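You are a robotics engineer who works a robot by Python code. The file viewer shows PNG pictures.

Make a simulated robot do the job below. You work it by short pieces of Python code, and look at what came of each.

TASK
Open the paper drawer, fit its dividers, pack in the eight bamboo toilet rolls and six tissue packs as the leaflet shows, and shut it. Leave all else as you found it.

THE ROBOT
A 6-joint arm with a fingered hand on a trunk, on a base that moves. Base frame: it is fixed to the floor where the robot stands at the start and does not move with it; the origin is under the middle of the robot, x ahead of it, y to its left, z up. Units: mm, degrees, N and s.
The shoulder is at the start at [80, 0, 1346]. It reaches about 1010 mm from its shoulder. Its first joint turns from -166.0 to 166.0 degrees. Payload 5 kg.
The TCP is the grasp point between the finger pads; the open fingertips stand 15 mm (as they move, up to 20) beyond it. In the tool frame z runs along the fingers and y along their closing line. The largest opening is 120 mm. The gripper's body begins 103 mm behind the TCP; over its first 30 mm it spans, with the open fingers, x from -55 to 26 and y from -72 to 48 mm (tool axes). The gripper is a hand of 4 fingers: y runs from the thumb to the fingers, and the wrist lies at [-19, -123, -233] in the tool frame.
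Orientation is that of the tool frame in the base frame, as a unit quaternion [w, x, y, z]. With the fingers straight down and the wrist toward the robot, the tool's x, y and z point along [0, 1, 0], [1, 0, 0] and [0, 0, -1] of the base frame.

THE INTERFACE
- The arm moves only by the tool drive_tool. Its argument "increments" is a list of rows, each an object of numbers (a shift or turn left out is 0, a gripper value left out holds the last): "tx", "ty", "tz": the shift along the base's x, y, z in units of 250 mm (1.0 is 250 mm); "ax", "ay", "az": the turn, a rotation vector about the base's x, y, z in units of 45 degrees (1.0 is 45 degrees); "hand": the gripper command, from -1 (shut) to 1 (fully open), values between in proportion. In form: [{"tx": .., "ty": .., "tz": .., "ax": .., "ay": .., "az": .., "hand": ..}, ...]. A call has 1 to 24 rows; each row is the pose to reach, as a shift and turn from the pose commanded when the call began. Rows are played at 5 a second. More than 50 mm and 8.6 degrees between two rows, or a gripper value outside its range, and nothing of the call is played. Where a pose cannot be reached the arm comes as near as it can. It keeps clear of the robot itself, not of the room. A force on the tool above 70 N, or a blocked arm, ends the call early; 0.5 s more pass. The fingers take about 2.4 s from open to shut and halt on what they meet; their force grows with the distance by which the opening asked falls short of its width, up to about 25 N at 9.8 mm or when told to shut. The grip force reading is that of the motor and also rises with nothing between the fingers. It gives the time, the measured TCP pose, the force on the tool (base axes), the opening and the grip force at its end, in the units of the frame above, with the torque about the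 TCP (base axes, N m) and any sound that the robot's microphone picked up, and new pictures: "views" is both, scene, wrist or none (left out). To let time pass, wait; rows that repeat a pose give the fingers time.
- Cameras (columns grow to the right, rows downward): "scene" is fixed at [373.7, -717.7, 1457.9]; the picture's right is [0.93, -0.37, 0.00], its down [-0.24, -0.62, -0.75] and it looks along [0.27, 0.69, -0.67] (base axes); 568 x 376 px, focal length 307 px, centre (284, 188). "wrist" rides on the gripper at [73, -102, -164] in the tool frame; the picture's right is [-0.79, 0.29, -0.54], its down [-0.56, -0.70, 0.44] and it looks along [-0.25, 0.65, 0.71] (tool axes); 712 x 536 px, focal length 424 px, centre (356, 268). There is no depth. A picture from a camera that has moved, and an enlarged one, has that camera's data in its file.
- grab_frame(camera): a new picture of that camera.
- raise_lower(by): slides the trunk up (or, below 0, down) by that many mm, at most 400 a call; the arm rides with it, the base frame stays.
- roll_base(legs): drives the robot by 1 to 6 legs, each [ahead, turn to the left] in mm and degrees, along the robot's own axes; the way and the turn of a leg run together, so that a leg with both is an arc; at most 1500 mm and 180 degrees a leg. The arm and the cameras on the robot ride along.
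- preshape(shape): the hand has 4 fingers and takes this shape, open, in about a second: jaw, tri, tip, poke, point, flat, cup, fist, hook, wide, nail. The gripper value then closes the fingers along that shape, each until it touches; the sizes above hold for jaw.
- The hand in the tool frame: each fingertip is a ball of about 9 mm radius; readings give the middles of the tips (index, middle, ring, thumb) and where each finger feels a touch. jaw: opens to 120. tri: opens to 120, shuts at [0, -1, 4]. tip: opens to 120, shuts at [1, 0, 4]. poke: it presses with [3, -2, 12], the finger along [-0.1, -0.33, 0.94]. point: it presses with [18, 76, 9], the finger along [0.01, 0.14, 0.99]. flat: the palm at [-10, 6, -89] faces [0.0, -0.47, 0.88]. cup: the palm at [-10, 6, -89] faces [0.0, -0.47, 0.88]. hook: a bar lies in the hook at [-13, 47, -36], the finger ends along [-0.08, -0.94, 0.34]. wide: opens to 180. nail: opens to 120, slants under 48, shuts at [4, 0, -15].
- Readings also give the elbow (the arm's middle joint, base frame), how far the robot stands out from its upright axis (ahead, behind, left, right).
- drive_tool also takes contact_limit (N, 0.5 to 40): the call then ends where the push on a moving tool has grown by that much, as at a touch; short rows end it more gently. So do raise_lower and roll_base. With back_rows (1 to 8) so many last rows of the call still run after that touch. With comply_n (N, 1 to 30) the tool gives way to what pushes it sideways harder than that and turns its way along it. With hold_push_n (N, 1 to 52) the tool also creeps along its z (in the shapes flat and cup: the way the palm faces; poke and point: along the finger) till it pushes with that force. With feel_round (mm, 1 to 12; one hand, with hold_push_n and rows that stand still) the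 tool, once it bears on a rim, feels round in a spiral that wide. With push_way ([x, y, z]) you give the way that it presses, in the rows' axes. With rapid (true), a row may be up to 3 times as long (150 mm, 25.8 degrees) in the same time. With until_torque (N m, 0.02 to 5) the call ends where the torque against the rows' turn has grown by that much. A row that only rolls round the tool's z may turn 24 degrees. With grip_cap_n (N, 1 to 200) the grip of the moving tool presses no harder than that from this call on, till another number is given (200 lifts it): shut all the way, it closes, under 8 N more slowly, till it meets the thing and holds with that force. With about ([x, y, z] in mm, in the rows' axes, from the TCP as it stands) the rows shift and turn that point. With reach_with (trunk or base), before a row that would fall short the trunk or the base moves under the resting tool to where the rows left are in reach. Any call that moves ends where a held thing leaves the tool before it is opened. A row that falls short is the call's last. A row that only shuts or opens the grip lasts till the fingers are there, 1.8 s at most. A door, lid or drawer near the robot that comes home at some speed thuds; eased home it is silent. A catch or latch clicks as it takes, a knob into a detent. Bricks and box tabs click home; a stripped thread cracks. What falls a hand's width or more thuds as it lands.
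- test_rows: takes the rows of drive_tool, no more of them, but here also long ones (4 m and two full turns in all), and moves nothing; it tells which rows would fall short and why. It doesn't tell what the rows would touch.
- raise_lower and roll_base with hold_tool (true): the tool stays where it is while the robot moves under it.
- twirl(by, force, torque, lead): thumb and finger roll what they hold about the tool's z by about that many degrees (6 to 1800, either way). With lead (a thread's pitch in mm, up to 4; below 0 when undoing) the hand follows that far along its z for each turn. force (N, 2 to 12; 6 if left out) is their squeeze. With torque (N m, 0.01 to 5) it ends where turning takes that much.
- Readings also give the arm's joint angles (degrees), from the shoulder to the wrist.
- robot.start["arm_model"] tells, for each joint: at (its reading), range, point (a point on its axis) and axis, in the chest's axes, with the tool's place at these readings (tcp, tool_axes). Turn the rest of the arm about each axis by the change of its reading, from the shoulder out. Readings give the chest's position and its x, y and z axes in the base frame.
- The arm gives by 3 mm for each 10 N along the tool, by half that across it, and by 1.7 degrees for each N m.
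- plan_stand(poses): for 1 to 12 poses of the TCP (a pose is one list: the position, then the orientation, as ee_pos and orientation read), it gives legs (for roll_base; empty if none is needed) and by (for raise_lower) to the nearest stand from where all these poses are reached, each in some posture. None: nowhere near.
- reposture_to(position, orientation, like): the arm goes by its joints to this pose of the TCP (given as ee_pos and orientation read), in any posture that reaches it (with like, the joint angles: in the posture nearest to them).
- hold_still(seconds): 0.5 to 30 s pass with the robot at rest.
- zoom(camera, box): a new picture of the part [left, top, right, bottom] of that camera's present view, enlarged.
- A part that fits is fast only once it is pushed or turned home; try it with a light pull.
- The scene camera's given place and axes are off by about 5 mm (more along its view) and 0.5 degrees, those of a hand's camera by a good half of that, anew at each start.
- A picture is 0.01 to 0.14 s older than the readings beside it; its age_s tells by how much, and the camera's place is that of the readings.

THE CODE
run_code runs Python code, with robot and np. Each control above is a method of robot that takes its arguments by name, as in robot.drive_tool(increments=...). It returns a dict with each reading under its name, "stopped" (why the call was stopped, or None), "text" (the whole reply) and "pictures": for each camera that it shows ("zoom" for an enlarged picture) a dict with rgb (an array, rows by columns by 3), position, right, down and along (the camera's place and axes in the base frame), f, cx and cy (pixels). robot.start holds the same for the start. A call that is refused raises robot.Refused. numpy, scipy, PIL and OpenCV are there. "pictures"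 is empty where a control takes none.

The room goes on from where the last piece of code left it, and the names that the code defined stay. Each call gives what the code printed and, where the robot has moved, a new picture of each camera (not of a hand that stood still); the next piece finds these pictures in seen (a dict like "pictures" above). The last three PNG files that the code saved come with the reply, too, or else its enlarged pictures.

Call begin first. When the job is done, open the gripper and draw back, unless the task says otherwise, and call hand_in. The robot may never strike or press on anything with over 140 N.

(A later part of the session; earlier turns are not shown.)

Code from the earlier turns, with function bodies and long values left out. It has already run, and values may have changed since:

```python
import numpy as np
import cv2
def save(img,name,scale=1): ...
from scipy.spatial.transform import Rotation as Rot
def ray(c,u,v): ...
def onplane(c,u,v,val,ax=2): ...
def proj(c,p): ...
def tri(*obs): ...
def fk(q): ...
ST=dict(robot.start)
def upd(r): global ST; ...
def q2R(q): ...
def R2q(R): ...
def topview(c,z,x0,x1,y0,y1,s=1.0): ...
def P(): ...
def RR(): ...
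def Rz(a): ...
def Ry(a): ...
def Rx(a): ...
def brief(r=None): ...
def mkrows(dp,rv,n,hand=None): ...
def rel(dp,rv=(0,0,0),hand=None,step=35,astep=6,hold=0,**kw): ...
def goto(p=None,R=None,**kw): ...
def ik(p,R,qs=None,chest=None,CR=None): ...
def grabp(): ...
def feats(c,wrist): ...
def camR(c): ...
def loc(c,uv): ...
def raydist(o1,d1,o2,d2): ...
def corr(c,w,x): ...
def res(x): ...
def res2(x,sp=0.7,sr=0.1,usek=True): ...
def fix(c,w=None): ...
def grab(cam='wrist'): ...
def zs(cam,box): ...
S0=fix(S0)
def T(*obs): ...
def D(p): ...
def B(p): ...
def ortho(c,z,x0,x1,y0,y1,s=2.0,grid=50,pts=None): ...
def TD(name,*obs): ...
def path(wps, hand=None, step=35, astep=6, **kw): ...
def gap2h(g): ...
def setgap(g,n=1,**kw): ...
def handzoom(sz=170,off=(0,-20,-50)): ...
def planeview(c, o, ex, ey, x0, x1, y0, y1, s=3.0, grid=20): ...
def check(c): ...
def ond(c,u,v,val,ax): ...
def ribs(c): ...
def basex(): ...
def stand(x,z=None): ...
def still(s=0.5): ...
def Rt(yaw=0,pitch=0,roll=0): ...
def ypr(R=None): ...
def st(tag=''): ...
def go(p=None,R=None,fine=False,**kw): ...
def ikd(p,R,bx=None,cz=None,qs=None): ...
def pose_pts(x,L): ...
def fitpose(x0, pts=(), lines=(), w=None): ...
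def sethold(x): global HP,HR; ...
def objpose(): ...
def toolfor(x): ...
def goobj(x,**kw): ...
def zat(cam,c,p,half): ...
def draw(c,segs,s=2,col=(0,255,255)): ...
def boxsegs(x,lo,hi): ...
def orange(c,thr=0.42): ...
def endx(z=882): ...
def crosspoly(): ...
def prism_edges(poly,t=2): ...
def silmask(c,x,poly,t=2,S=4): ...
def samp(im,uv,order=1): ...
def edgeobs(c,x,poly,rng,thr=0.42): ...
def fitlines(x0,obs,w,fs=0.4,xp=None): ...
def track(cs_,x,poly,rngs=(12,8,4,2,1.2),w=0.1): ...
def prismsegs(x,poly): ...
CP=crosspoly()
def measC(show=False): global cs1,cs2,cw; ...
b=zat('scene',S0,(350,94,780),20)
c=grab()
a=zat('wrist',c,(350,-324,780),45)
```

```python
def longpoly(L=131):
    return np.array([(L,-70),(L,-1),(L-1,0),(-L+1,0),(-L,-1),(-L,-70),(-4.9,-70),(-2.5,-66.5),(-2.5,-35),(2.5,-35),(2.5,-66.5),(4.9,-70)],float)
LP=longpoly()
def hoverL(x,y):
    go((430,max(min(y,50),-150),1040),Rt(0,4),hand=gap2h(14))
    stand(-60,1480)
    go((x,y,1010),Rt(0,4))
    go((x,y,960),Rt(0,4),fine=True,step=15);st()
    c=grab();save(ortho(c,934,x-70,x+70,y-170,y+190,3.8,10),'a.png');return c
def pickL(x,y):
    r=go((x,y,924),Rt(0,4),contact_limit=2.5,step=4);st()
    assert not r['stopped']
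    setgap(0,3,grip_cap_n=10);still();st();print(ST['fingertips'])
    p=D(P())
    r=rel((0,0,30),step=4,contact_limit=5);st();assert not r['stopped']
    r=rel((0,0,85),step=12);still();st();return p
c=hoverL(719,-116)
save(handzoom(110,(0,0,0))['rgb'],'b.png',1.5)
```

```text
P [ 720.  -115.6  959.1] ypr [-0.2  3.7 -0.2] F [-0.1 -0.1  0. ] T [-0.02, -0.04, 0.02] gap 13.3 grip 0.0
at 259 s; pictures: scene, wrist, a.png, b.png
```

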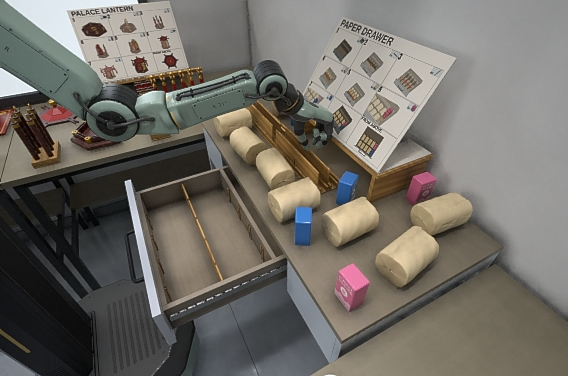

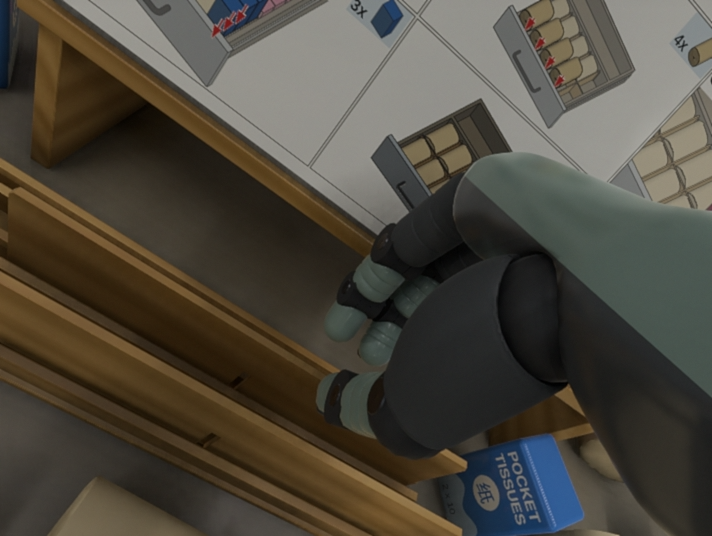

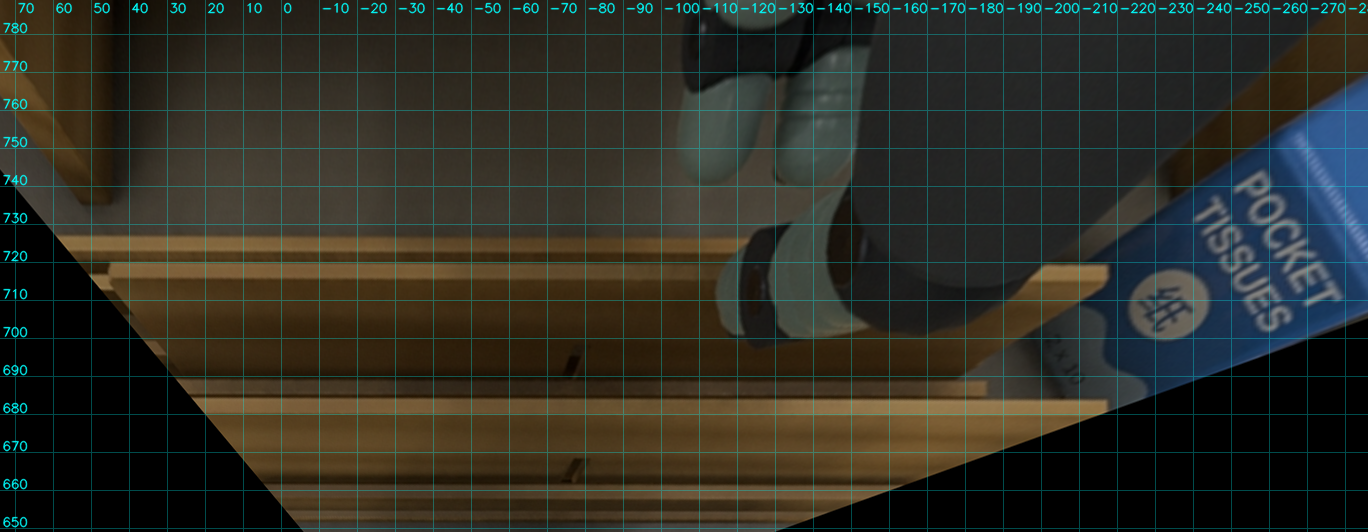

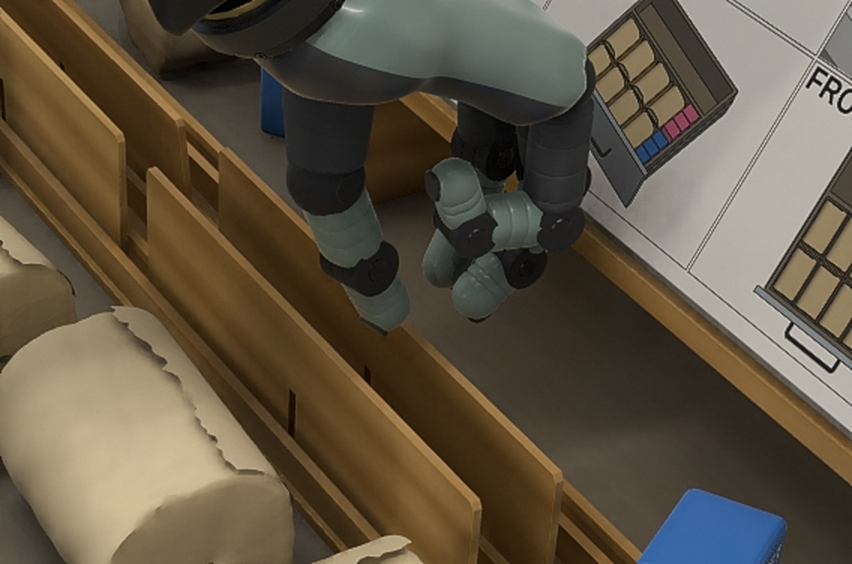

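```python
gp=pickL(718.3,-116)
sethold(np.array([718,-86,934,0,0,0.])+np.r_[D(P())-gp,0,0,0])
def carryL(y):
    go((560,max(min(D(P())[1],30),-120),1035),None,step=20)
    stand(-180,1545) if 0 else stand(-180)
    go((400,-100,1020),Rt(-40,3),step=20,astep=4)
    upd(robot.raise_lower(by=float(1545-ST['chest position'][2]),hold_tool=True))
    go((340,-100,960),Rt(-80,3),step=15,astep=4)
    goobj([350.7,y,900,-90,0,0],step=15,astep=3);still();st()
carryL(6.3)
cw=grab();cs1=zat('scene',S0,(350,6,860),50)
xw=track([cw],objpose(),LP,(14,10,6,3,1.5));print(xw)
xa=track([cw,cs1],xw[0],LP,(4,2,1.2));print(xa)
save(draw(cw,prismsegs(xa[0],LP),1.8),'a.png');save(draw(cs1,prismsegs(xa[0],LP),2.2),'b.png')
```

```text
P [ 716.1 -116.8  924. ] ypr [-0.2  3.6 -0.1] F [ 2.  -0.7  0.2] T [0.01, 0.01, -0.01] gap 13.2 grip 0.1
 P [ 715.7 -115.4  923.9] ypr [-0.2  3.7 -0. ] F [-0.  -0.4  0.3] T [-0.03, -0.01, -0.01] gap 2.0 grip 9.8
[[11.7, 6.8, 5.8], [-10.6, 7.7, 3.9], [-33.0, -3.7, -78.0], [0.4, -10.7, 2.9]]
 P [ 716.3 -116.4  955. ] ypr [-0.2  3.7 -0.2] F [-0.2  0.  -0.7] T [-0.01, 0.01, 0.01] gap 2.0 grip 10.2
 P [ 715.5 -117.5 1038.4] ypr [-0.2  3.7 -0.2] F [-0.   0.1 -0.4] T [-0.02, -0.01, 0.03] gap 2.0 grip 10.4
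 P [323.5   8.7 888.5] ypr [-90.1   3.8  -0.1] F [ 0.2 -0.1 -0.6] T [0.0, 0.01, 0.0] gap 0.1 grip 9.9
(array([354.5,   9.5, 899.3, -89.5,  -0.4,  -1.5]), 94, 0.12)
(array([354.6,   9. , 901.5, -89.6,   0.9,  -1.8]), 220, 0.2)
at 281 s; pictures: scene, wrist, a.png, b.png
```

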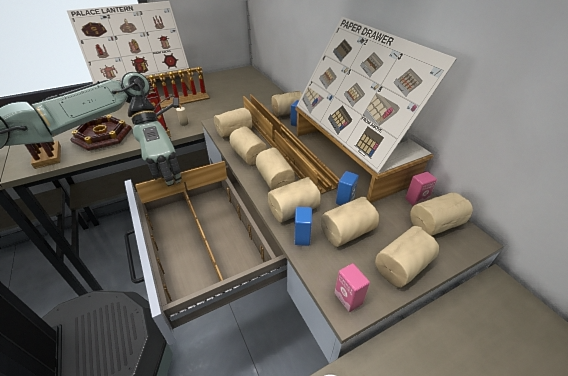

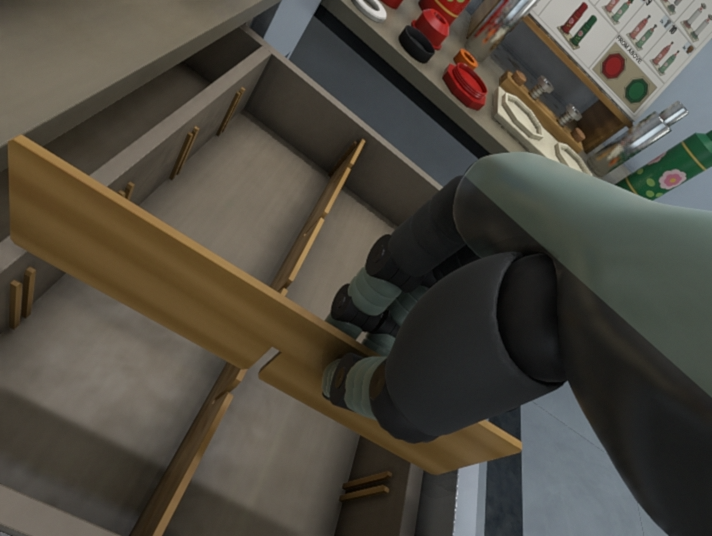

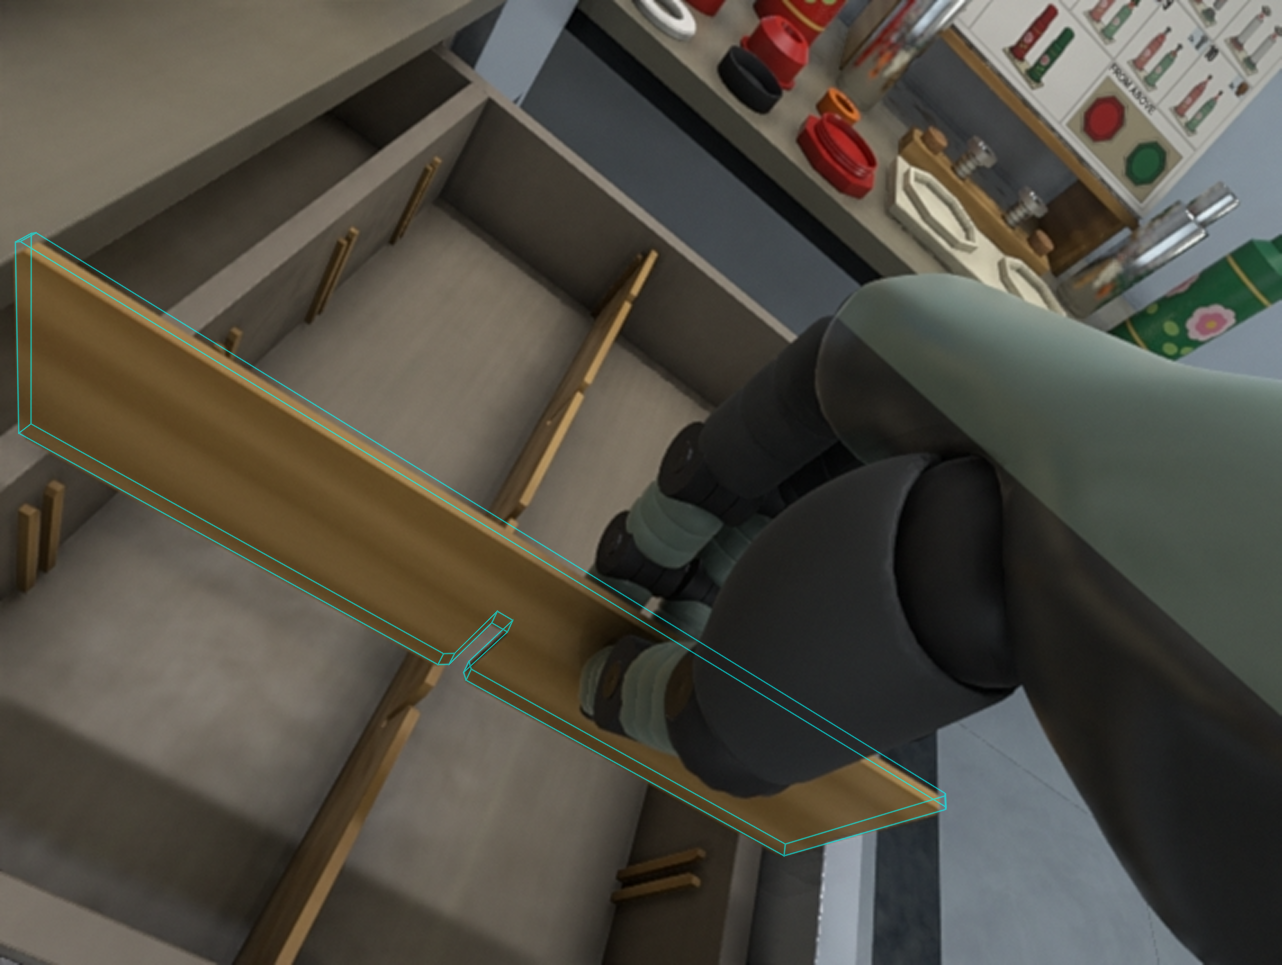

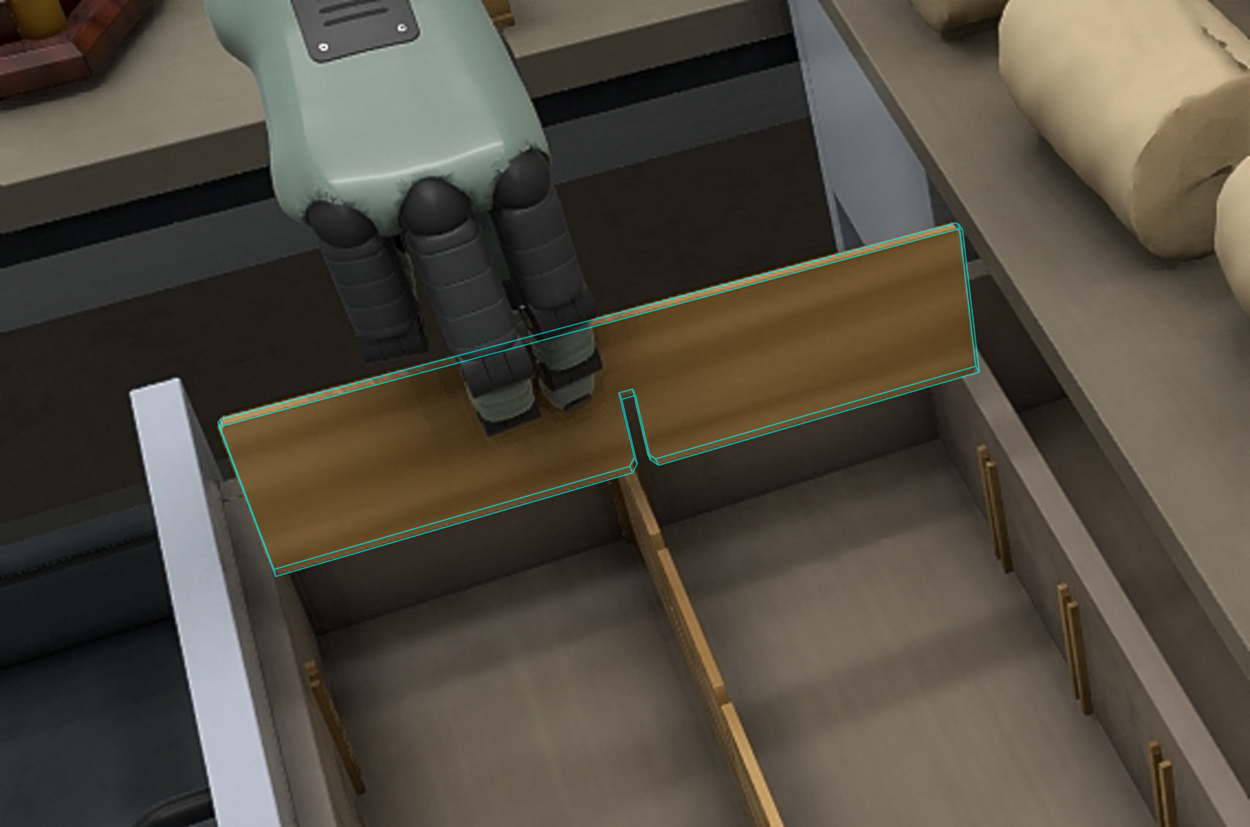

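```python
RP=np.array([(6.5,-60),(6.5,0),(4,0),(2.5,-3),(2.5,-59.9),(-2.5,-59.9),(-2.5,-3),(-4,0),(-6.5,0),(-6.5,-60)],float)
YC=[6.3,-83.9,-174.1,-264.3]
def ribpose(side,k): return np.array([480.7 if side=='B' else 220.3,YC[k],786,0,0,0.])
XC=np.array([350.7,-116,796,0,0,0.])
goobj([350.7,6.3,884,-90,0,0],step=4,astep=1);still();st()
cw=grab()
zB=zat('wrist',cw,(480,6,765),50);zF=zat('wrist',cw,(220,6,765),50);zC=zat('wrist',cw,(350,6,790),50)
xw=track([cw],objpose(),LP,(8,6,3,1.5));print(xw)
ims=[draw(zB,prismsegs(ribpose('B',0),RP)+prismsegs(xw[0],LP),1),draw(zF,prismsegs(ribpose('F',0),RP)+prismsegs(xw[0],LP),1),draw(zC,prismsegs(XC,CP)+prismsegs(xw[0],LP),1)]
zs_=zat('scene',S0,(400,6,790),32)
ims.append(cv2.resize(draw(zs_,prismsegs(XC,CP)+prismsegs(ribpose('B',0),RP)+prismsegs(xw[0],LP),1.5),(712,536)))
save(np.vstack([np.hstack(ims[:2]),np.hstack(ims[2:])]),'a.png')
```

```text
P [320.3   7.4 874.4] ypr [-90.1   3.8  -0.1] F [-0.  -0.3 -0.2] T [0.0, 0.03, -0.02] gap 0.1 grip 9.6
(array([352.7,  10.1, 885.5, -89.7,  -0.5,  -1.7]), 87, 0.08)
at 282 s; pictures: scene, wrist, a.png
```

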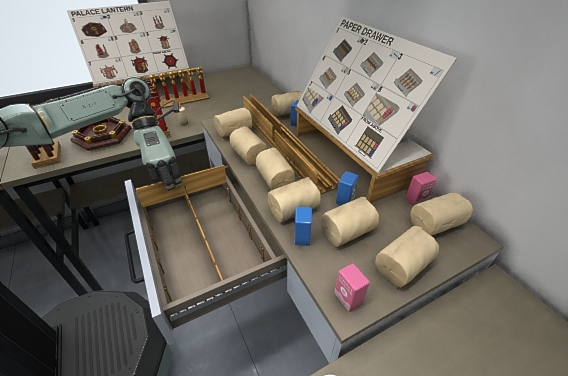

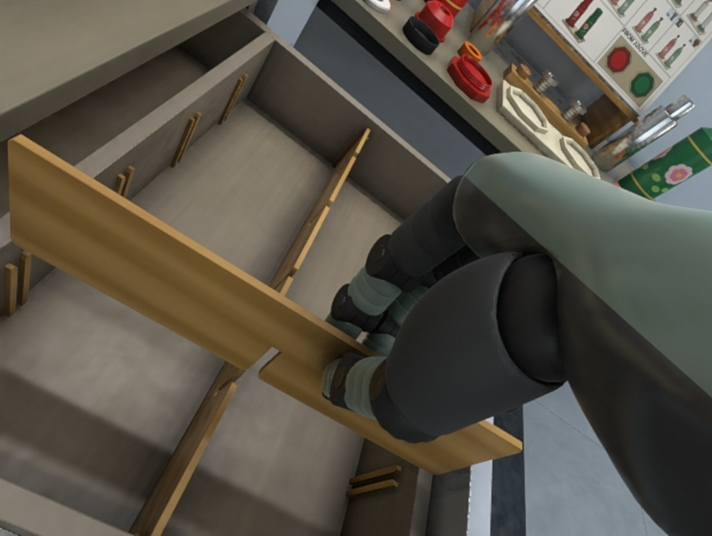

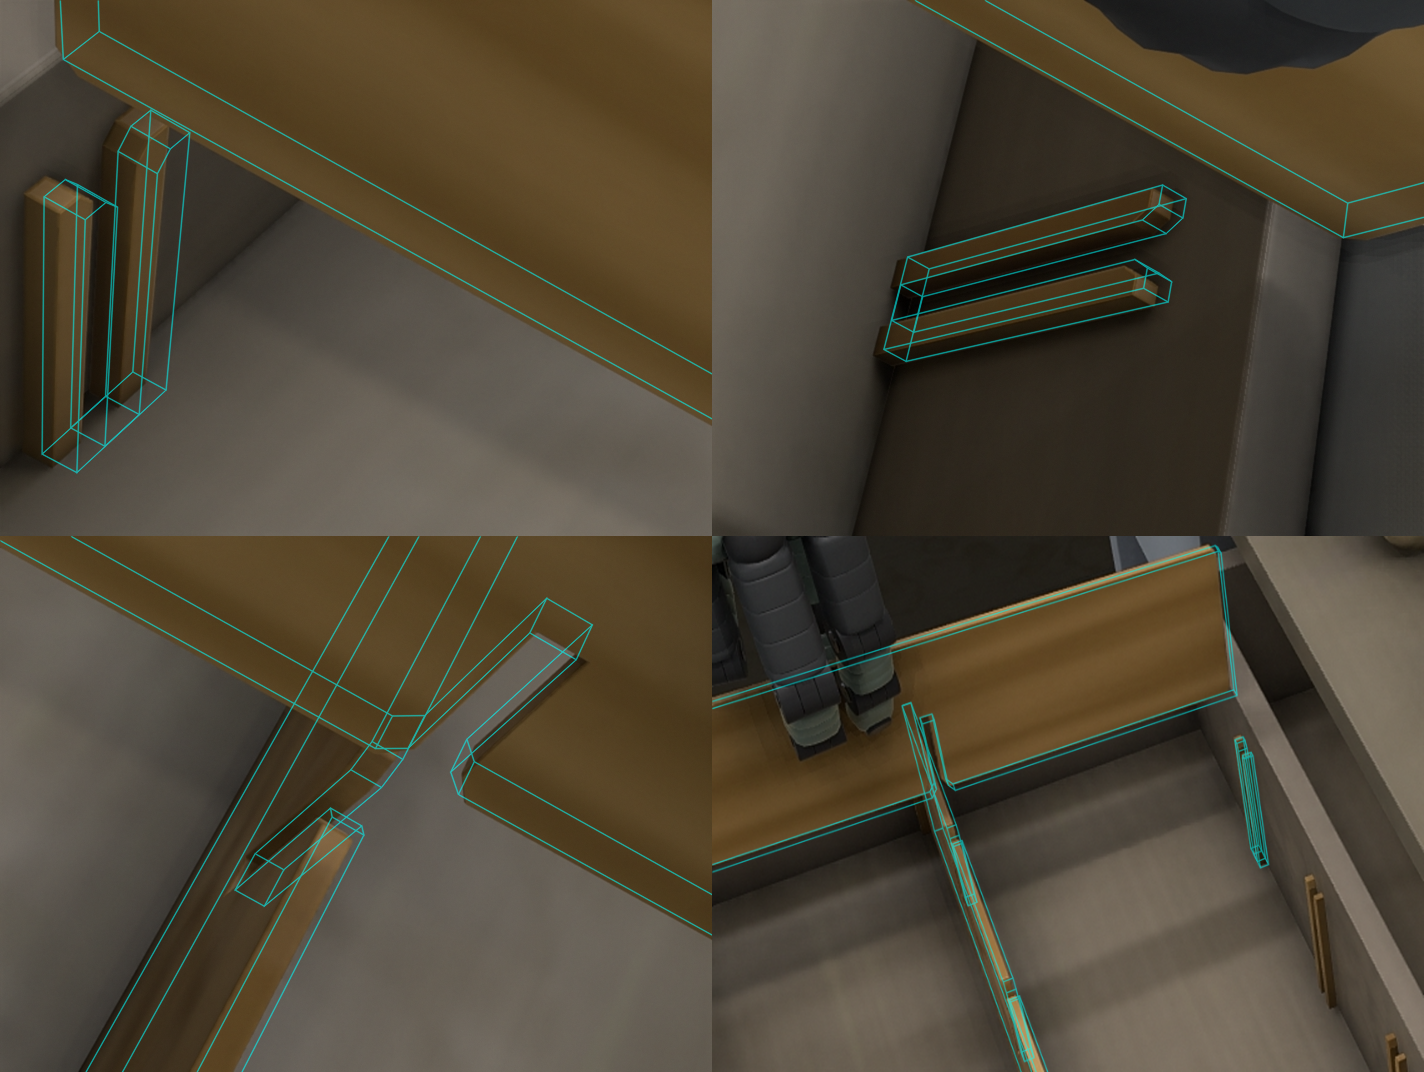

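```python
def x2T(x):
    T_=np.eye(4);T_[:3,:3]=Rot.from_euler('ZYX',x[3:6],degrees=True).as_matrix();T_[:3,3]=x[:3];return T_
def T2x(T_): return np.r_[T_[:3,3],Rot.from_matrix(T_[:3,:3]).as_euler('ZYX',degrees=True)]
def fitworld(cs_,statics,cen,rngs=(4,2.5,1.5,1)):
    W=np.r_[cen,0,0,0.];W0=W.copy();Ci=np.linalg.inv(x2T(W0))
    for rg in rngs:
        obs=[]
        for xs,poly in statics:
            Tl=Ci@x2T(xs)
            for c in cs_:
                for _,u,v,A,Bq in edgeobs(c,T2x(x2T(W)@Tl),poly,rg): obs.append((c,u,v,(Tl@np.r_[A,1])[:3],(Tl@np.r_[Bq,1])[:3]))
        W,e=fitlines(W,obs,np.array([.3,.3,.4,3,3,3]),max(0.3,rg/4),W0)
    return x2T(W)@Ci,W-W0,len(obs),round(float(np.median(abs(e))),2)
def measL(k,show=False):
    global cw,TW
    x=objpose();cw=grab();y=YC[k]
    zz=[zat('wrist',cw,(480,y,765),55),zat('wrist',cw,(220,y,765),55),zat('wrist',cw,(350,y,790),70)]
    stt=[(XC,CP),(ribpose('B',k),RP),(ribpose('F',k),RP)]+[(ribpose('B',j),RP) for j in range(k+1,4)]
    TW,dw,n,e=fitworld([cw]+zz,stt,np.array([350,y,786.]))
    x,n2,e2=track([cw]+zz,x,LP,(8,5,2.5,1.2));sethold(x)
    xr=T2x(np.linalg.inv(TW)@x2T(x))
    print('dw',dw,n,e,'| rel',xr,n2,e2,'ends',D(pose_pts(xr,(0,131,-70))),D(pose_pts(xr,(0,-131,-70))))
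    if show:
        sg=prismsegs(x,LP)+sum([prismsegs(T2x(TW@x2T(a)),p) for a,p in stt[:3]],[])
        ims=[draw(z,sg,1) for z in zz];z=zat('scene',S0,(350,y,x[2]-50),42)
        ims.append(cv2.resize(draw(z,prismsegs(xr,LP)+sum([prismsegs(a,p) for a,p in stt[:3]],[]),1.5),(712,536)))
        save(np.vstack([np.hstack(ims[:2]),np.hstack(ims[2:])]),'a.png')
    return xr
def goL(x,**kw): return goobj(T2x(TW@x2T(np.array(x,float))),**kw)
sethold(xw[0]);xr=measL(0)
for i in range(2):
    goL([350.6,YC[0],880,-90,0,0],step=3,astep=1);still();xr=measL(0,i==1)
```

```text
dw [ 1.4  0.6 -0.  -0.2  0.   0.1] 149 0.21 | rel [351.1   9.6 885.5 -89.5  -0.3  -1.6] 155 0.2 ends [480.   10.4 811.7] [218.1   8.  819.2]
dw [-0.9  0.3  1.  -0.2 -0.   0. ] 150 0.24 | rel [350.6   6.8 879.1 -89.9   0.2  -0.5] 150 0.2 ends [480.9   7.2 807.9] [218.9   6.8 810.3]
dw [ 0.4  1.   0.2 -0.1  0.   0.1] 159 0.22 | rel [350.7   5.9 880.9 -89.9  -0.1   0.2] 152 0.2 ends [482.    5.9 811.4] [220.    5.7 810.3]
at 285 s; pictures: scene, wrist, a.png
```

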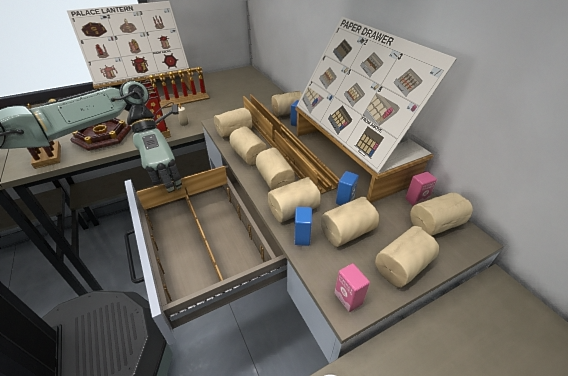

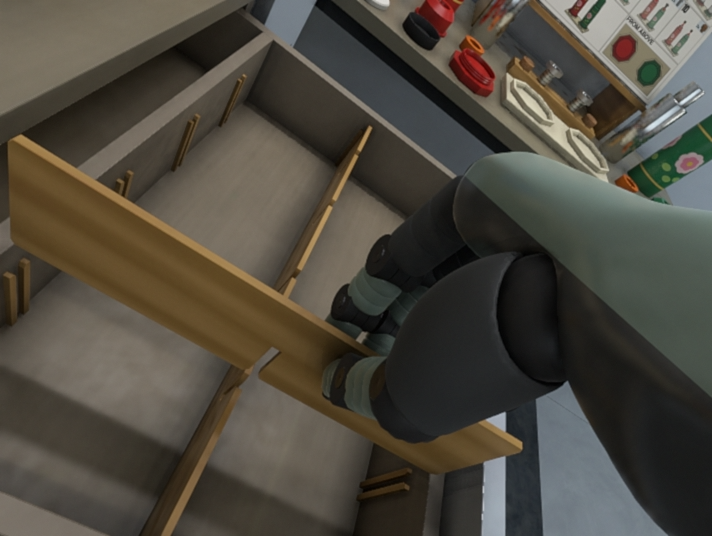

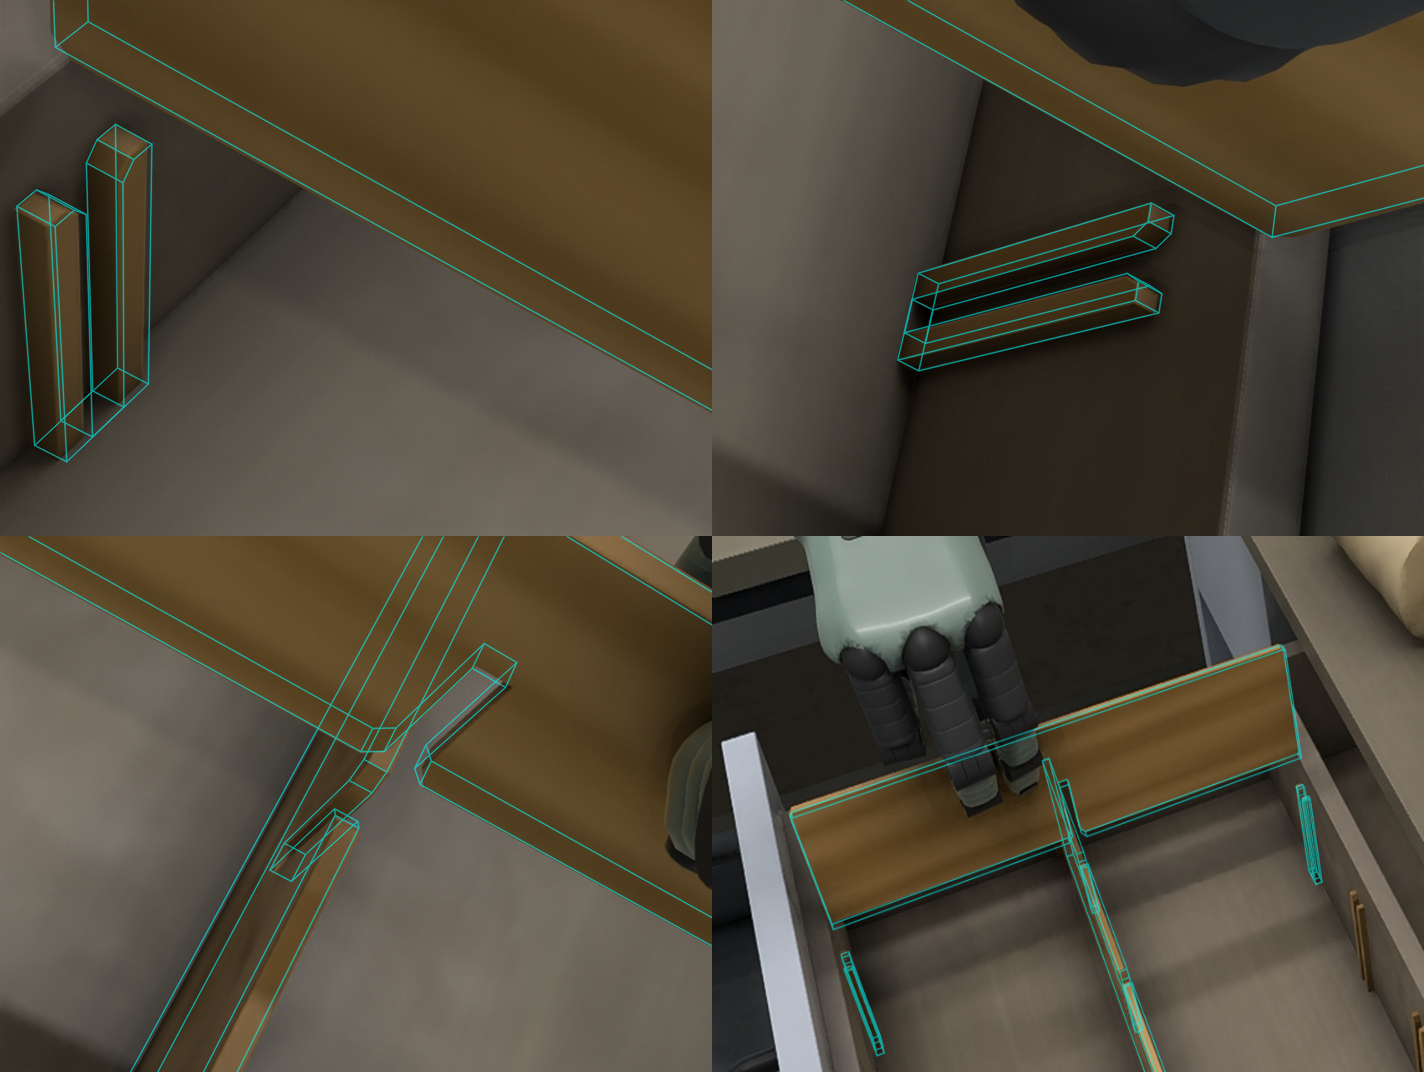

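```python
def down(dz,step=1.2,lim=2.0,dxy=(0,0)):
    r=rel(B((dxy[0],dxy[1],-dz)),step=step,contact_limit=lim);s_=r['stopped'];still();st('STOP' if s_ else 'ok');return s_
s_=down(12,dxy=(-0.3,0));xr=measL(0)
if not s_:
    s_=down(10);xr=measL(0)
if not s_:
    s_=down(12);xr=measL(0)
xr=measL(0,True)
```

```text
ok P [320.2   5.8 855.1] ypr [-90.8   3.4   1.9] F [-0.3 -0.3 -0.8] T [0.02, -0.0, -0.02] gap 0.1 grip 10.1
dw [-0.6 -0.3 -0.9 -0.1  0.   0. ] 168 0.26 | rel [350.8   5.7 868.2 -89.9  -0.    0.2] 145 0.23 ends [482.1   5.9 798.7] [220.1   5.5 797.6]
ok P [320.2   5.1 847.2] ypr [-90.8   3.4   1.9] F [-0.3  0.1 -0.2] T [0.01, 0.02, -0.02] gap 0.1 grip 9.6
dw [-0.3  2.1  0.8  0.1 -0.4 -0.1] 144 0.53 | rel [348.8   5.1 858.5 -89.8   0.1   0.8] 151 0.22 ends [480.7   5.7 790.2] [218.7   4.8 786.7]
ok P [320.6   4.2 834. ] ypr [-90.8   3.4   1.9] F [-0.4 -0.2 -1.1] T [0.02, 0.05, 0.0] gap 1.2 grip 9.9
dw [ 0.4  0.8  0.3 -0.2  0.   0. ] 129 0.27 | rel [348.2   5.4 847.1 -89.5   0.3   0.7] 148 0.23 ends [480.    6.9 778.8] [218.1   4.7 775.4]
dw [ 0.4  0.7 -0.  -0.2  0.1  0. ] 129 0.23 | rel [348.4   5.4 847.3 -89.6   0.4   0.6] 146 0.22 ends [480.2   6.8 778.8] [218.2   4.9 775.9]
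at 293 s; pictures: scene, wrist, a.png
```

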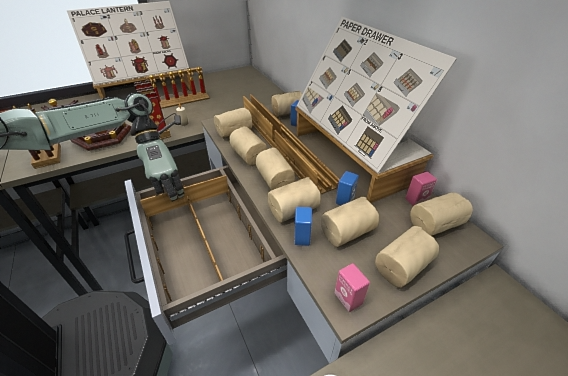

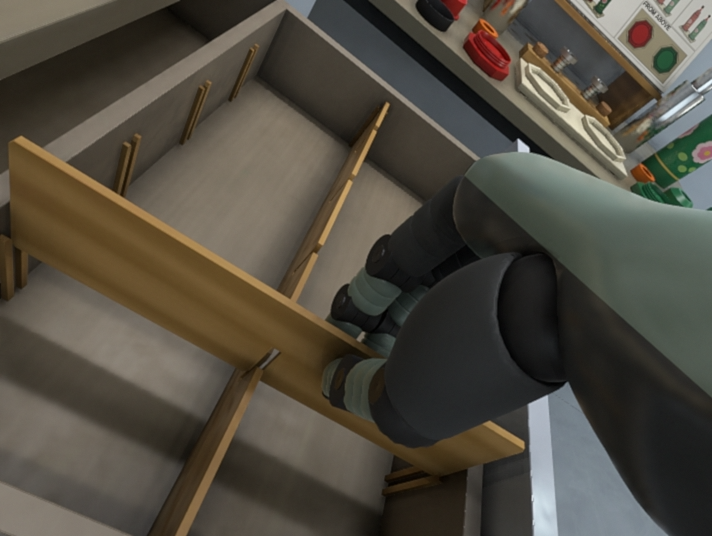

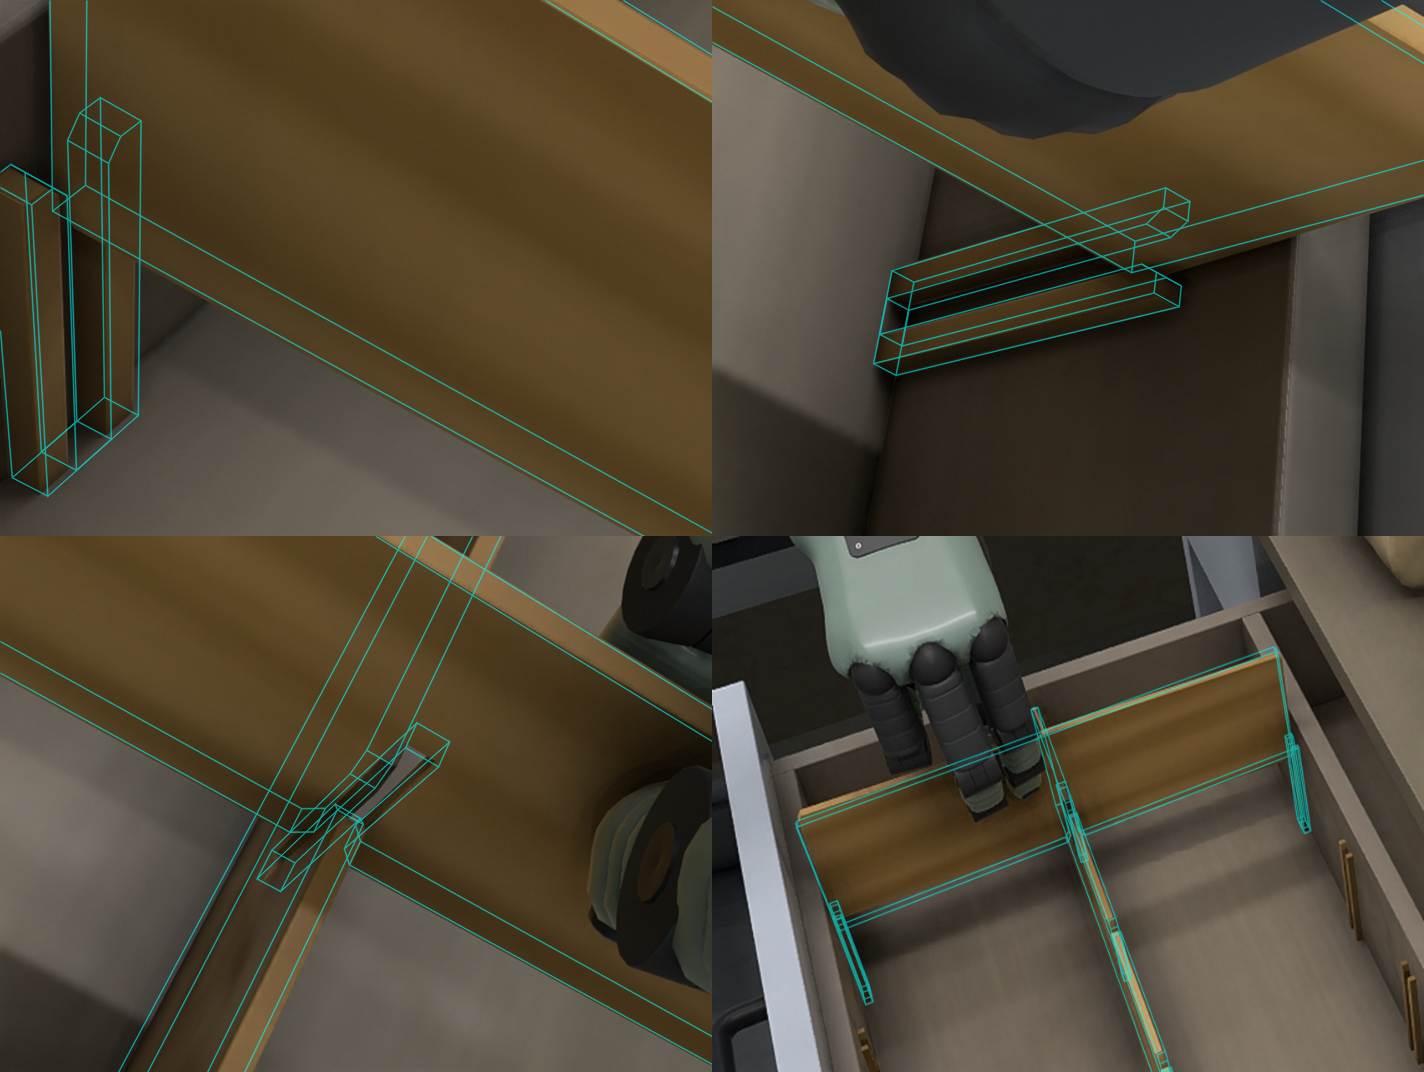

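```python
def seat(k,zend=796):
    for i in range(8):
        z=objpose()[2]
        s_=down(min(22,max(6,z-zend+5)),1.2,3.0)
        print('   top z about',objpose()[2])
        if objpose()[2]<zend+2.5 and s_: break
        if s_ and D(ST['mean force'])[2]>1.2: break
    return measL(k,True)
xr=seat(0)
```

```text
ok P [319.8   5.7 811.7] ypr [-90.9   3.5   1.8] F [-0.3 -0.  -0.7] T [-0.02, 0.04, 0.03] gap 1.3 grip 9.8
   top z about 824.9824244862223
ok P [319.3   5.  789.6] ypr [-90.9   3.5   1.8] F [ 0.4  0.5 -0.1] T [0.03, 0.02, 0.02] gap 1.3 grip 10.5
   top z about 802.8824244862222
STOP P [319.9   5.8 783.3] ypr [-91.2   3.5   1.9] F [-0.4  0.4  1.1] T [-0.03, 0.03, 0.03] gap 0.1 grip 10.0
   top z about 796.6443114398718
dw [-1.2 -3.6  0.2  0.7 -0.2  0.6] 83 0.22 | rel [353.3   9.3 793.9 -92.    0.1  -1.9] 71 0.11 ends [481.9   5.1 719.7] [220.2  14.  728.1]
at 306 s; pictures: scene, wrist, a.png
```

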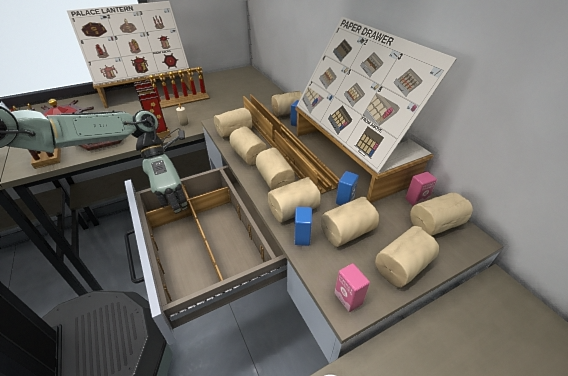

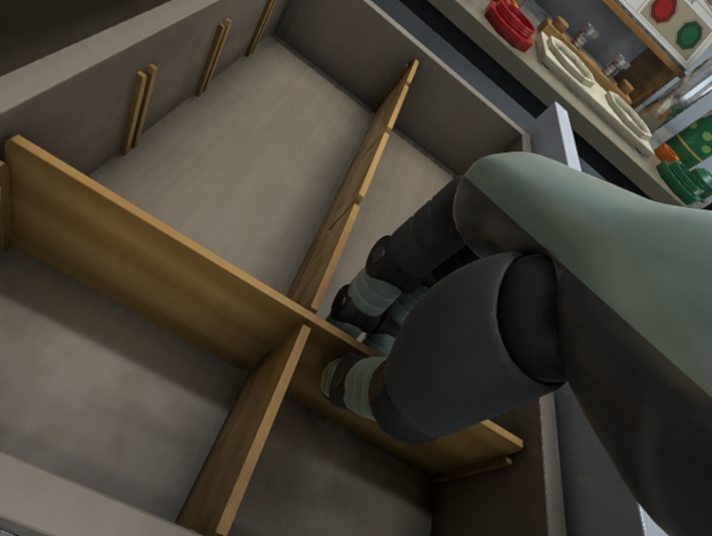

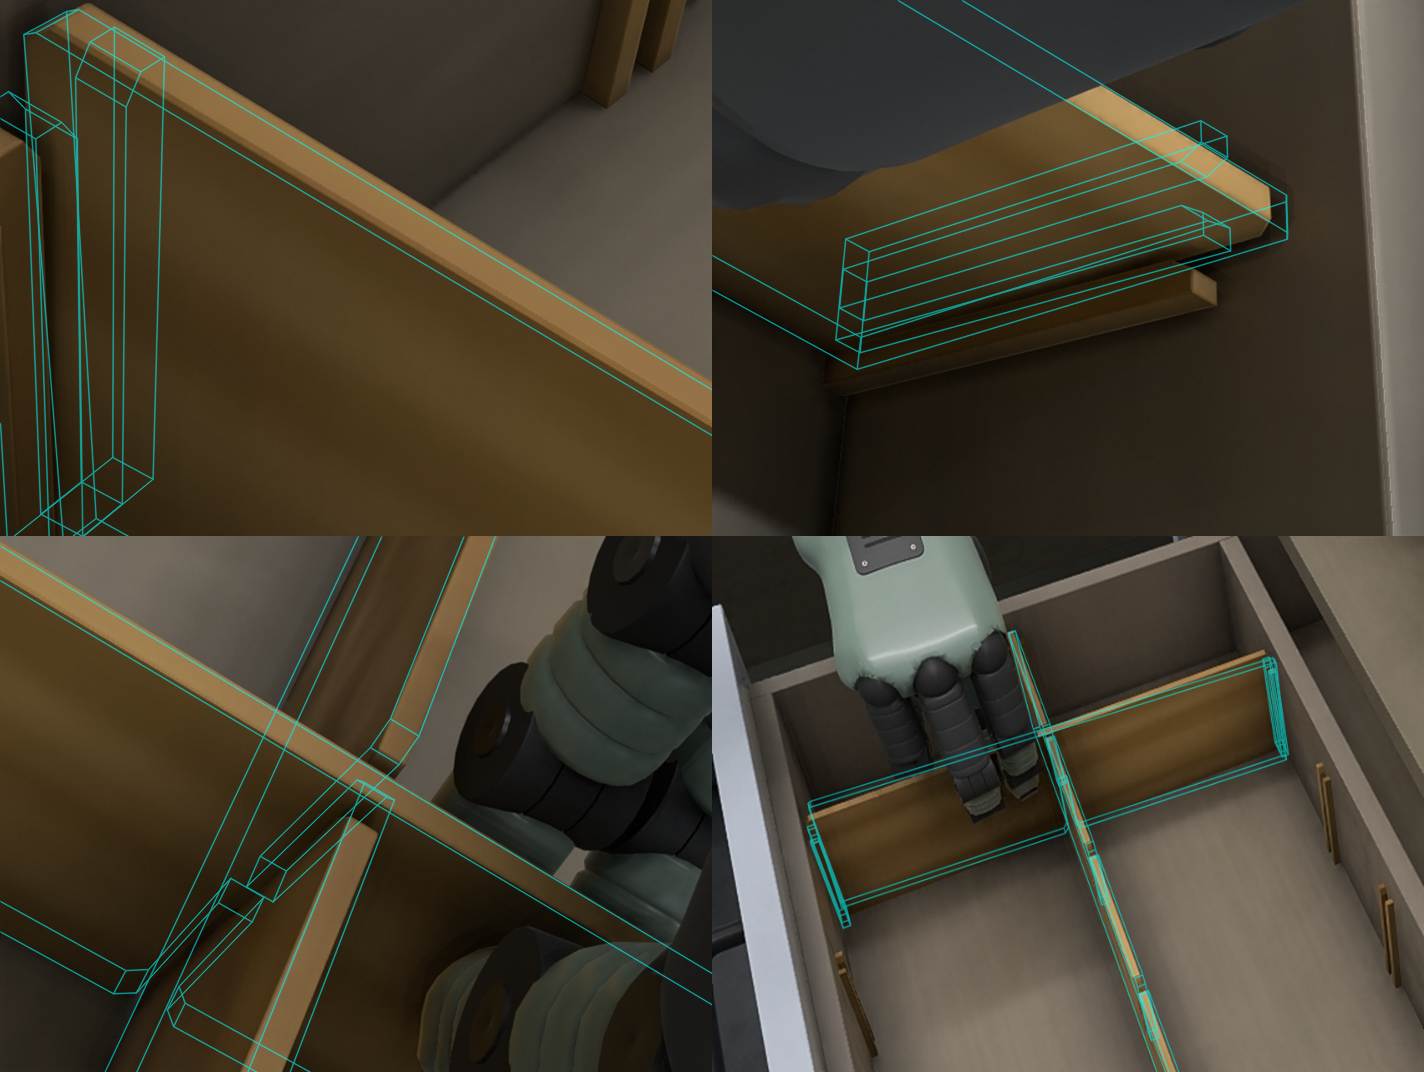

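```python
def leaveL():
    setgap(16,2);st()
    rel((0,0,40),step=6,contact_limit=3);st()
    go((340,-100,940),Rt(-80,3),step=25)
    go((400,-100,1020),Rt(-30,3))
leaveL()
c=hoverL(718.5,176)
z=zat('scene',S0,(350,6,770),42);save(draw(z,prismsegs(XC,CP)+prismsegs(np.array([350.7,YC[0],796,-90,0,0]),LP),2),'b.png')
```

```text
P [320.3   5.7 781.9] ypr [-91.2   3.5   1.8] F [0.1 0.2 0.6] T [0.0, 0.0, -0.02] gap 15.9 grip 0.2
 P [319.    5.8 821.4] ypr [-91.2   3.5   1.8] F [-0.2 -0.1  0.2] T [-0.02, 0.0, -0.01] gap 15.9 grip 0.0
 P [717.8 175.2 959.3] ypr [ 0.2  3.7 -0. ] F [0.2 0.1 0.3] T [-0.02, -0.01, -0.02] gap 14.0 grip 0.1
at 323 s; pictures: scene, wrist, a.png, b.png
```

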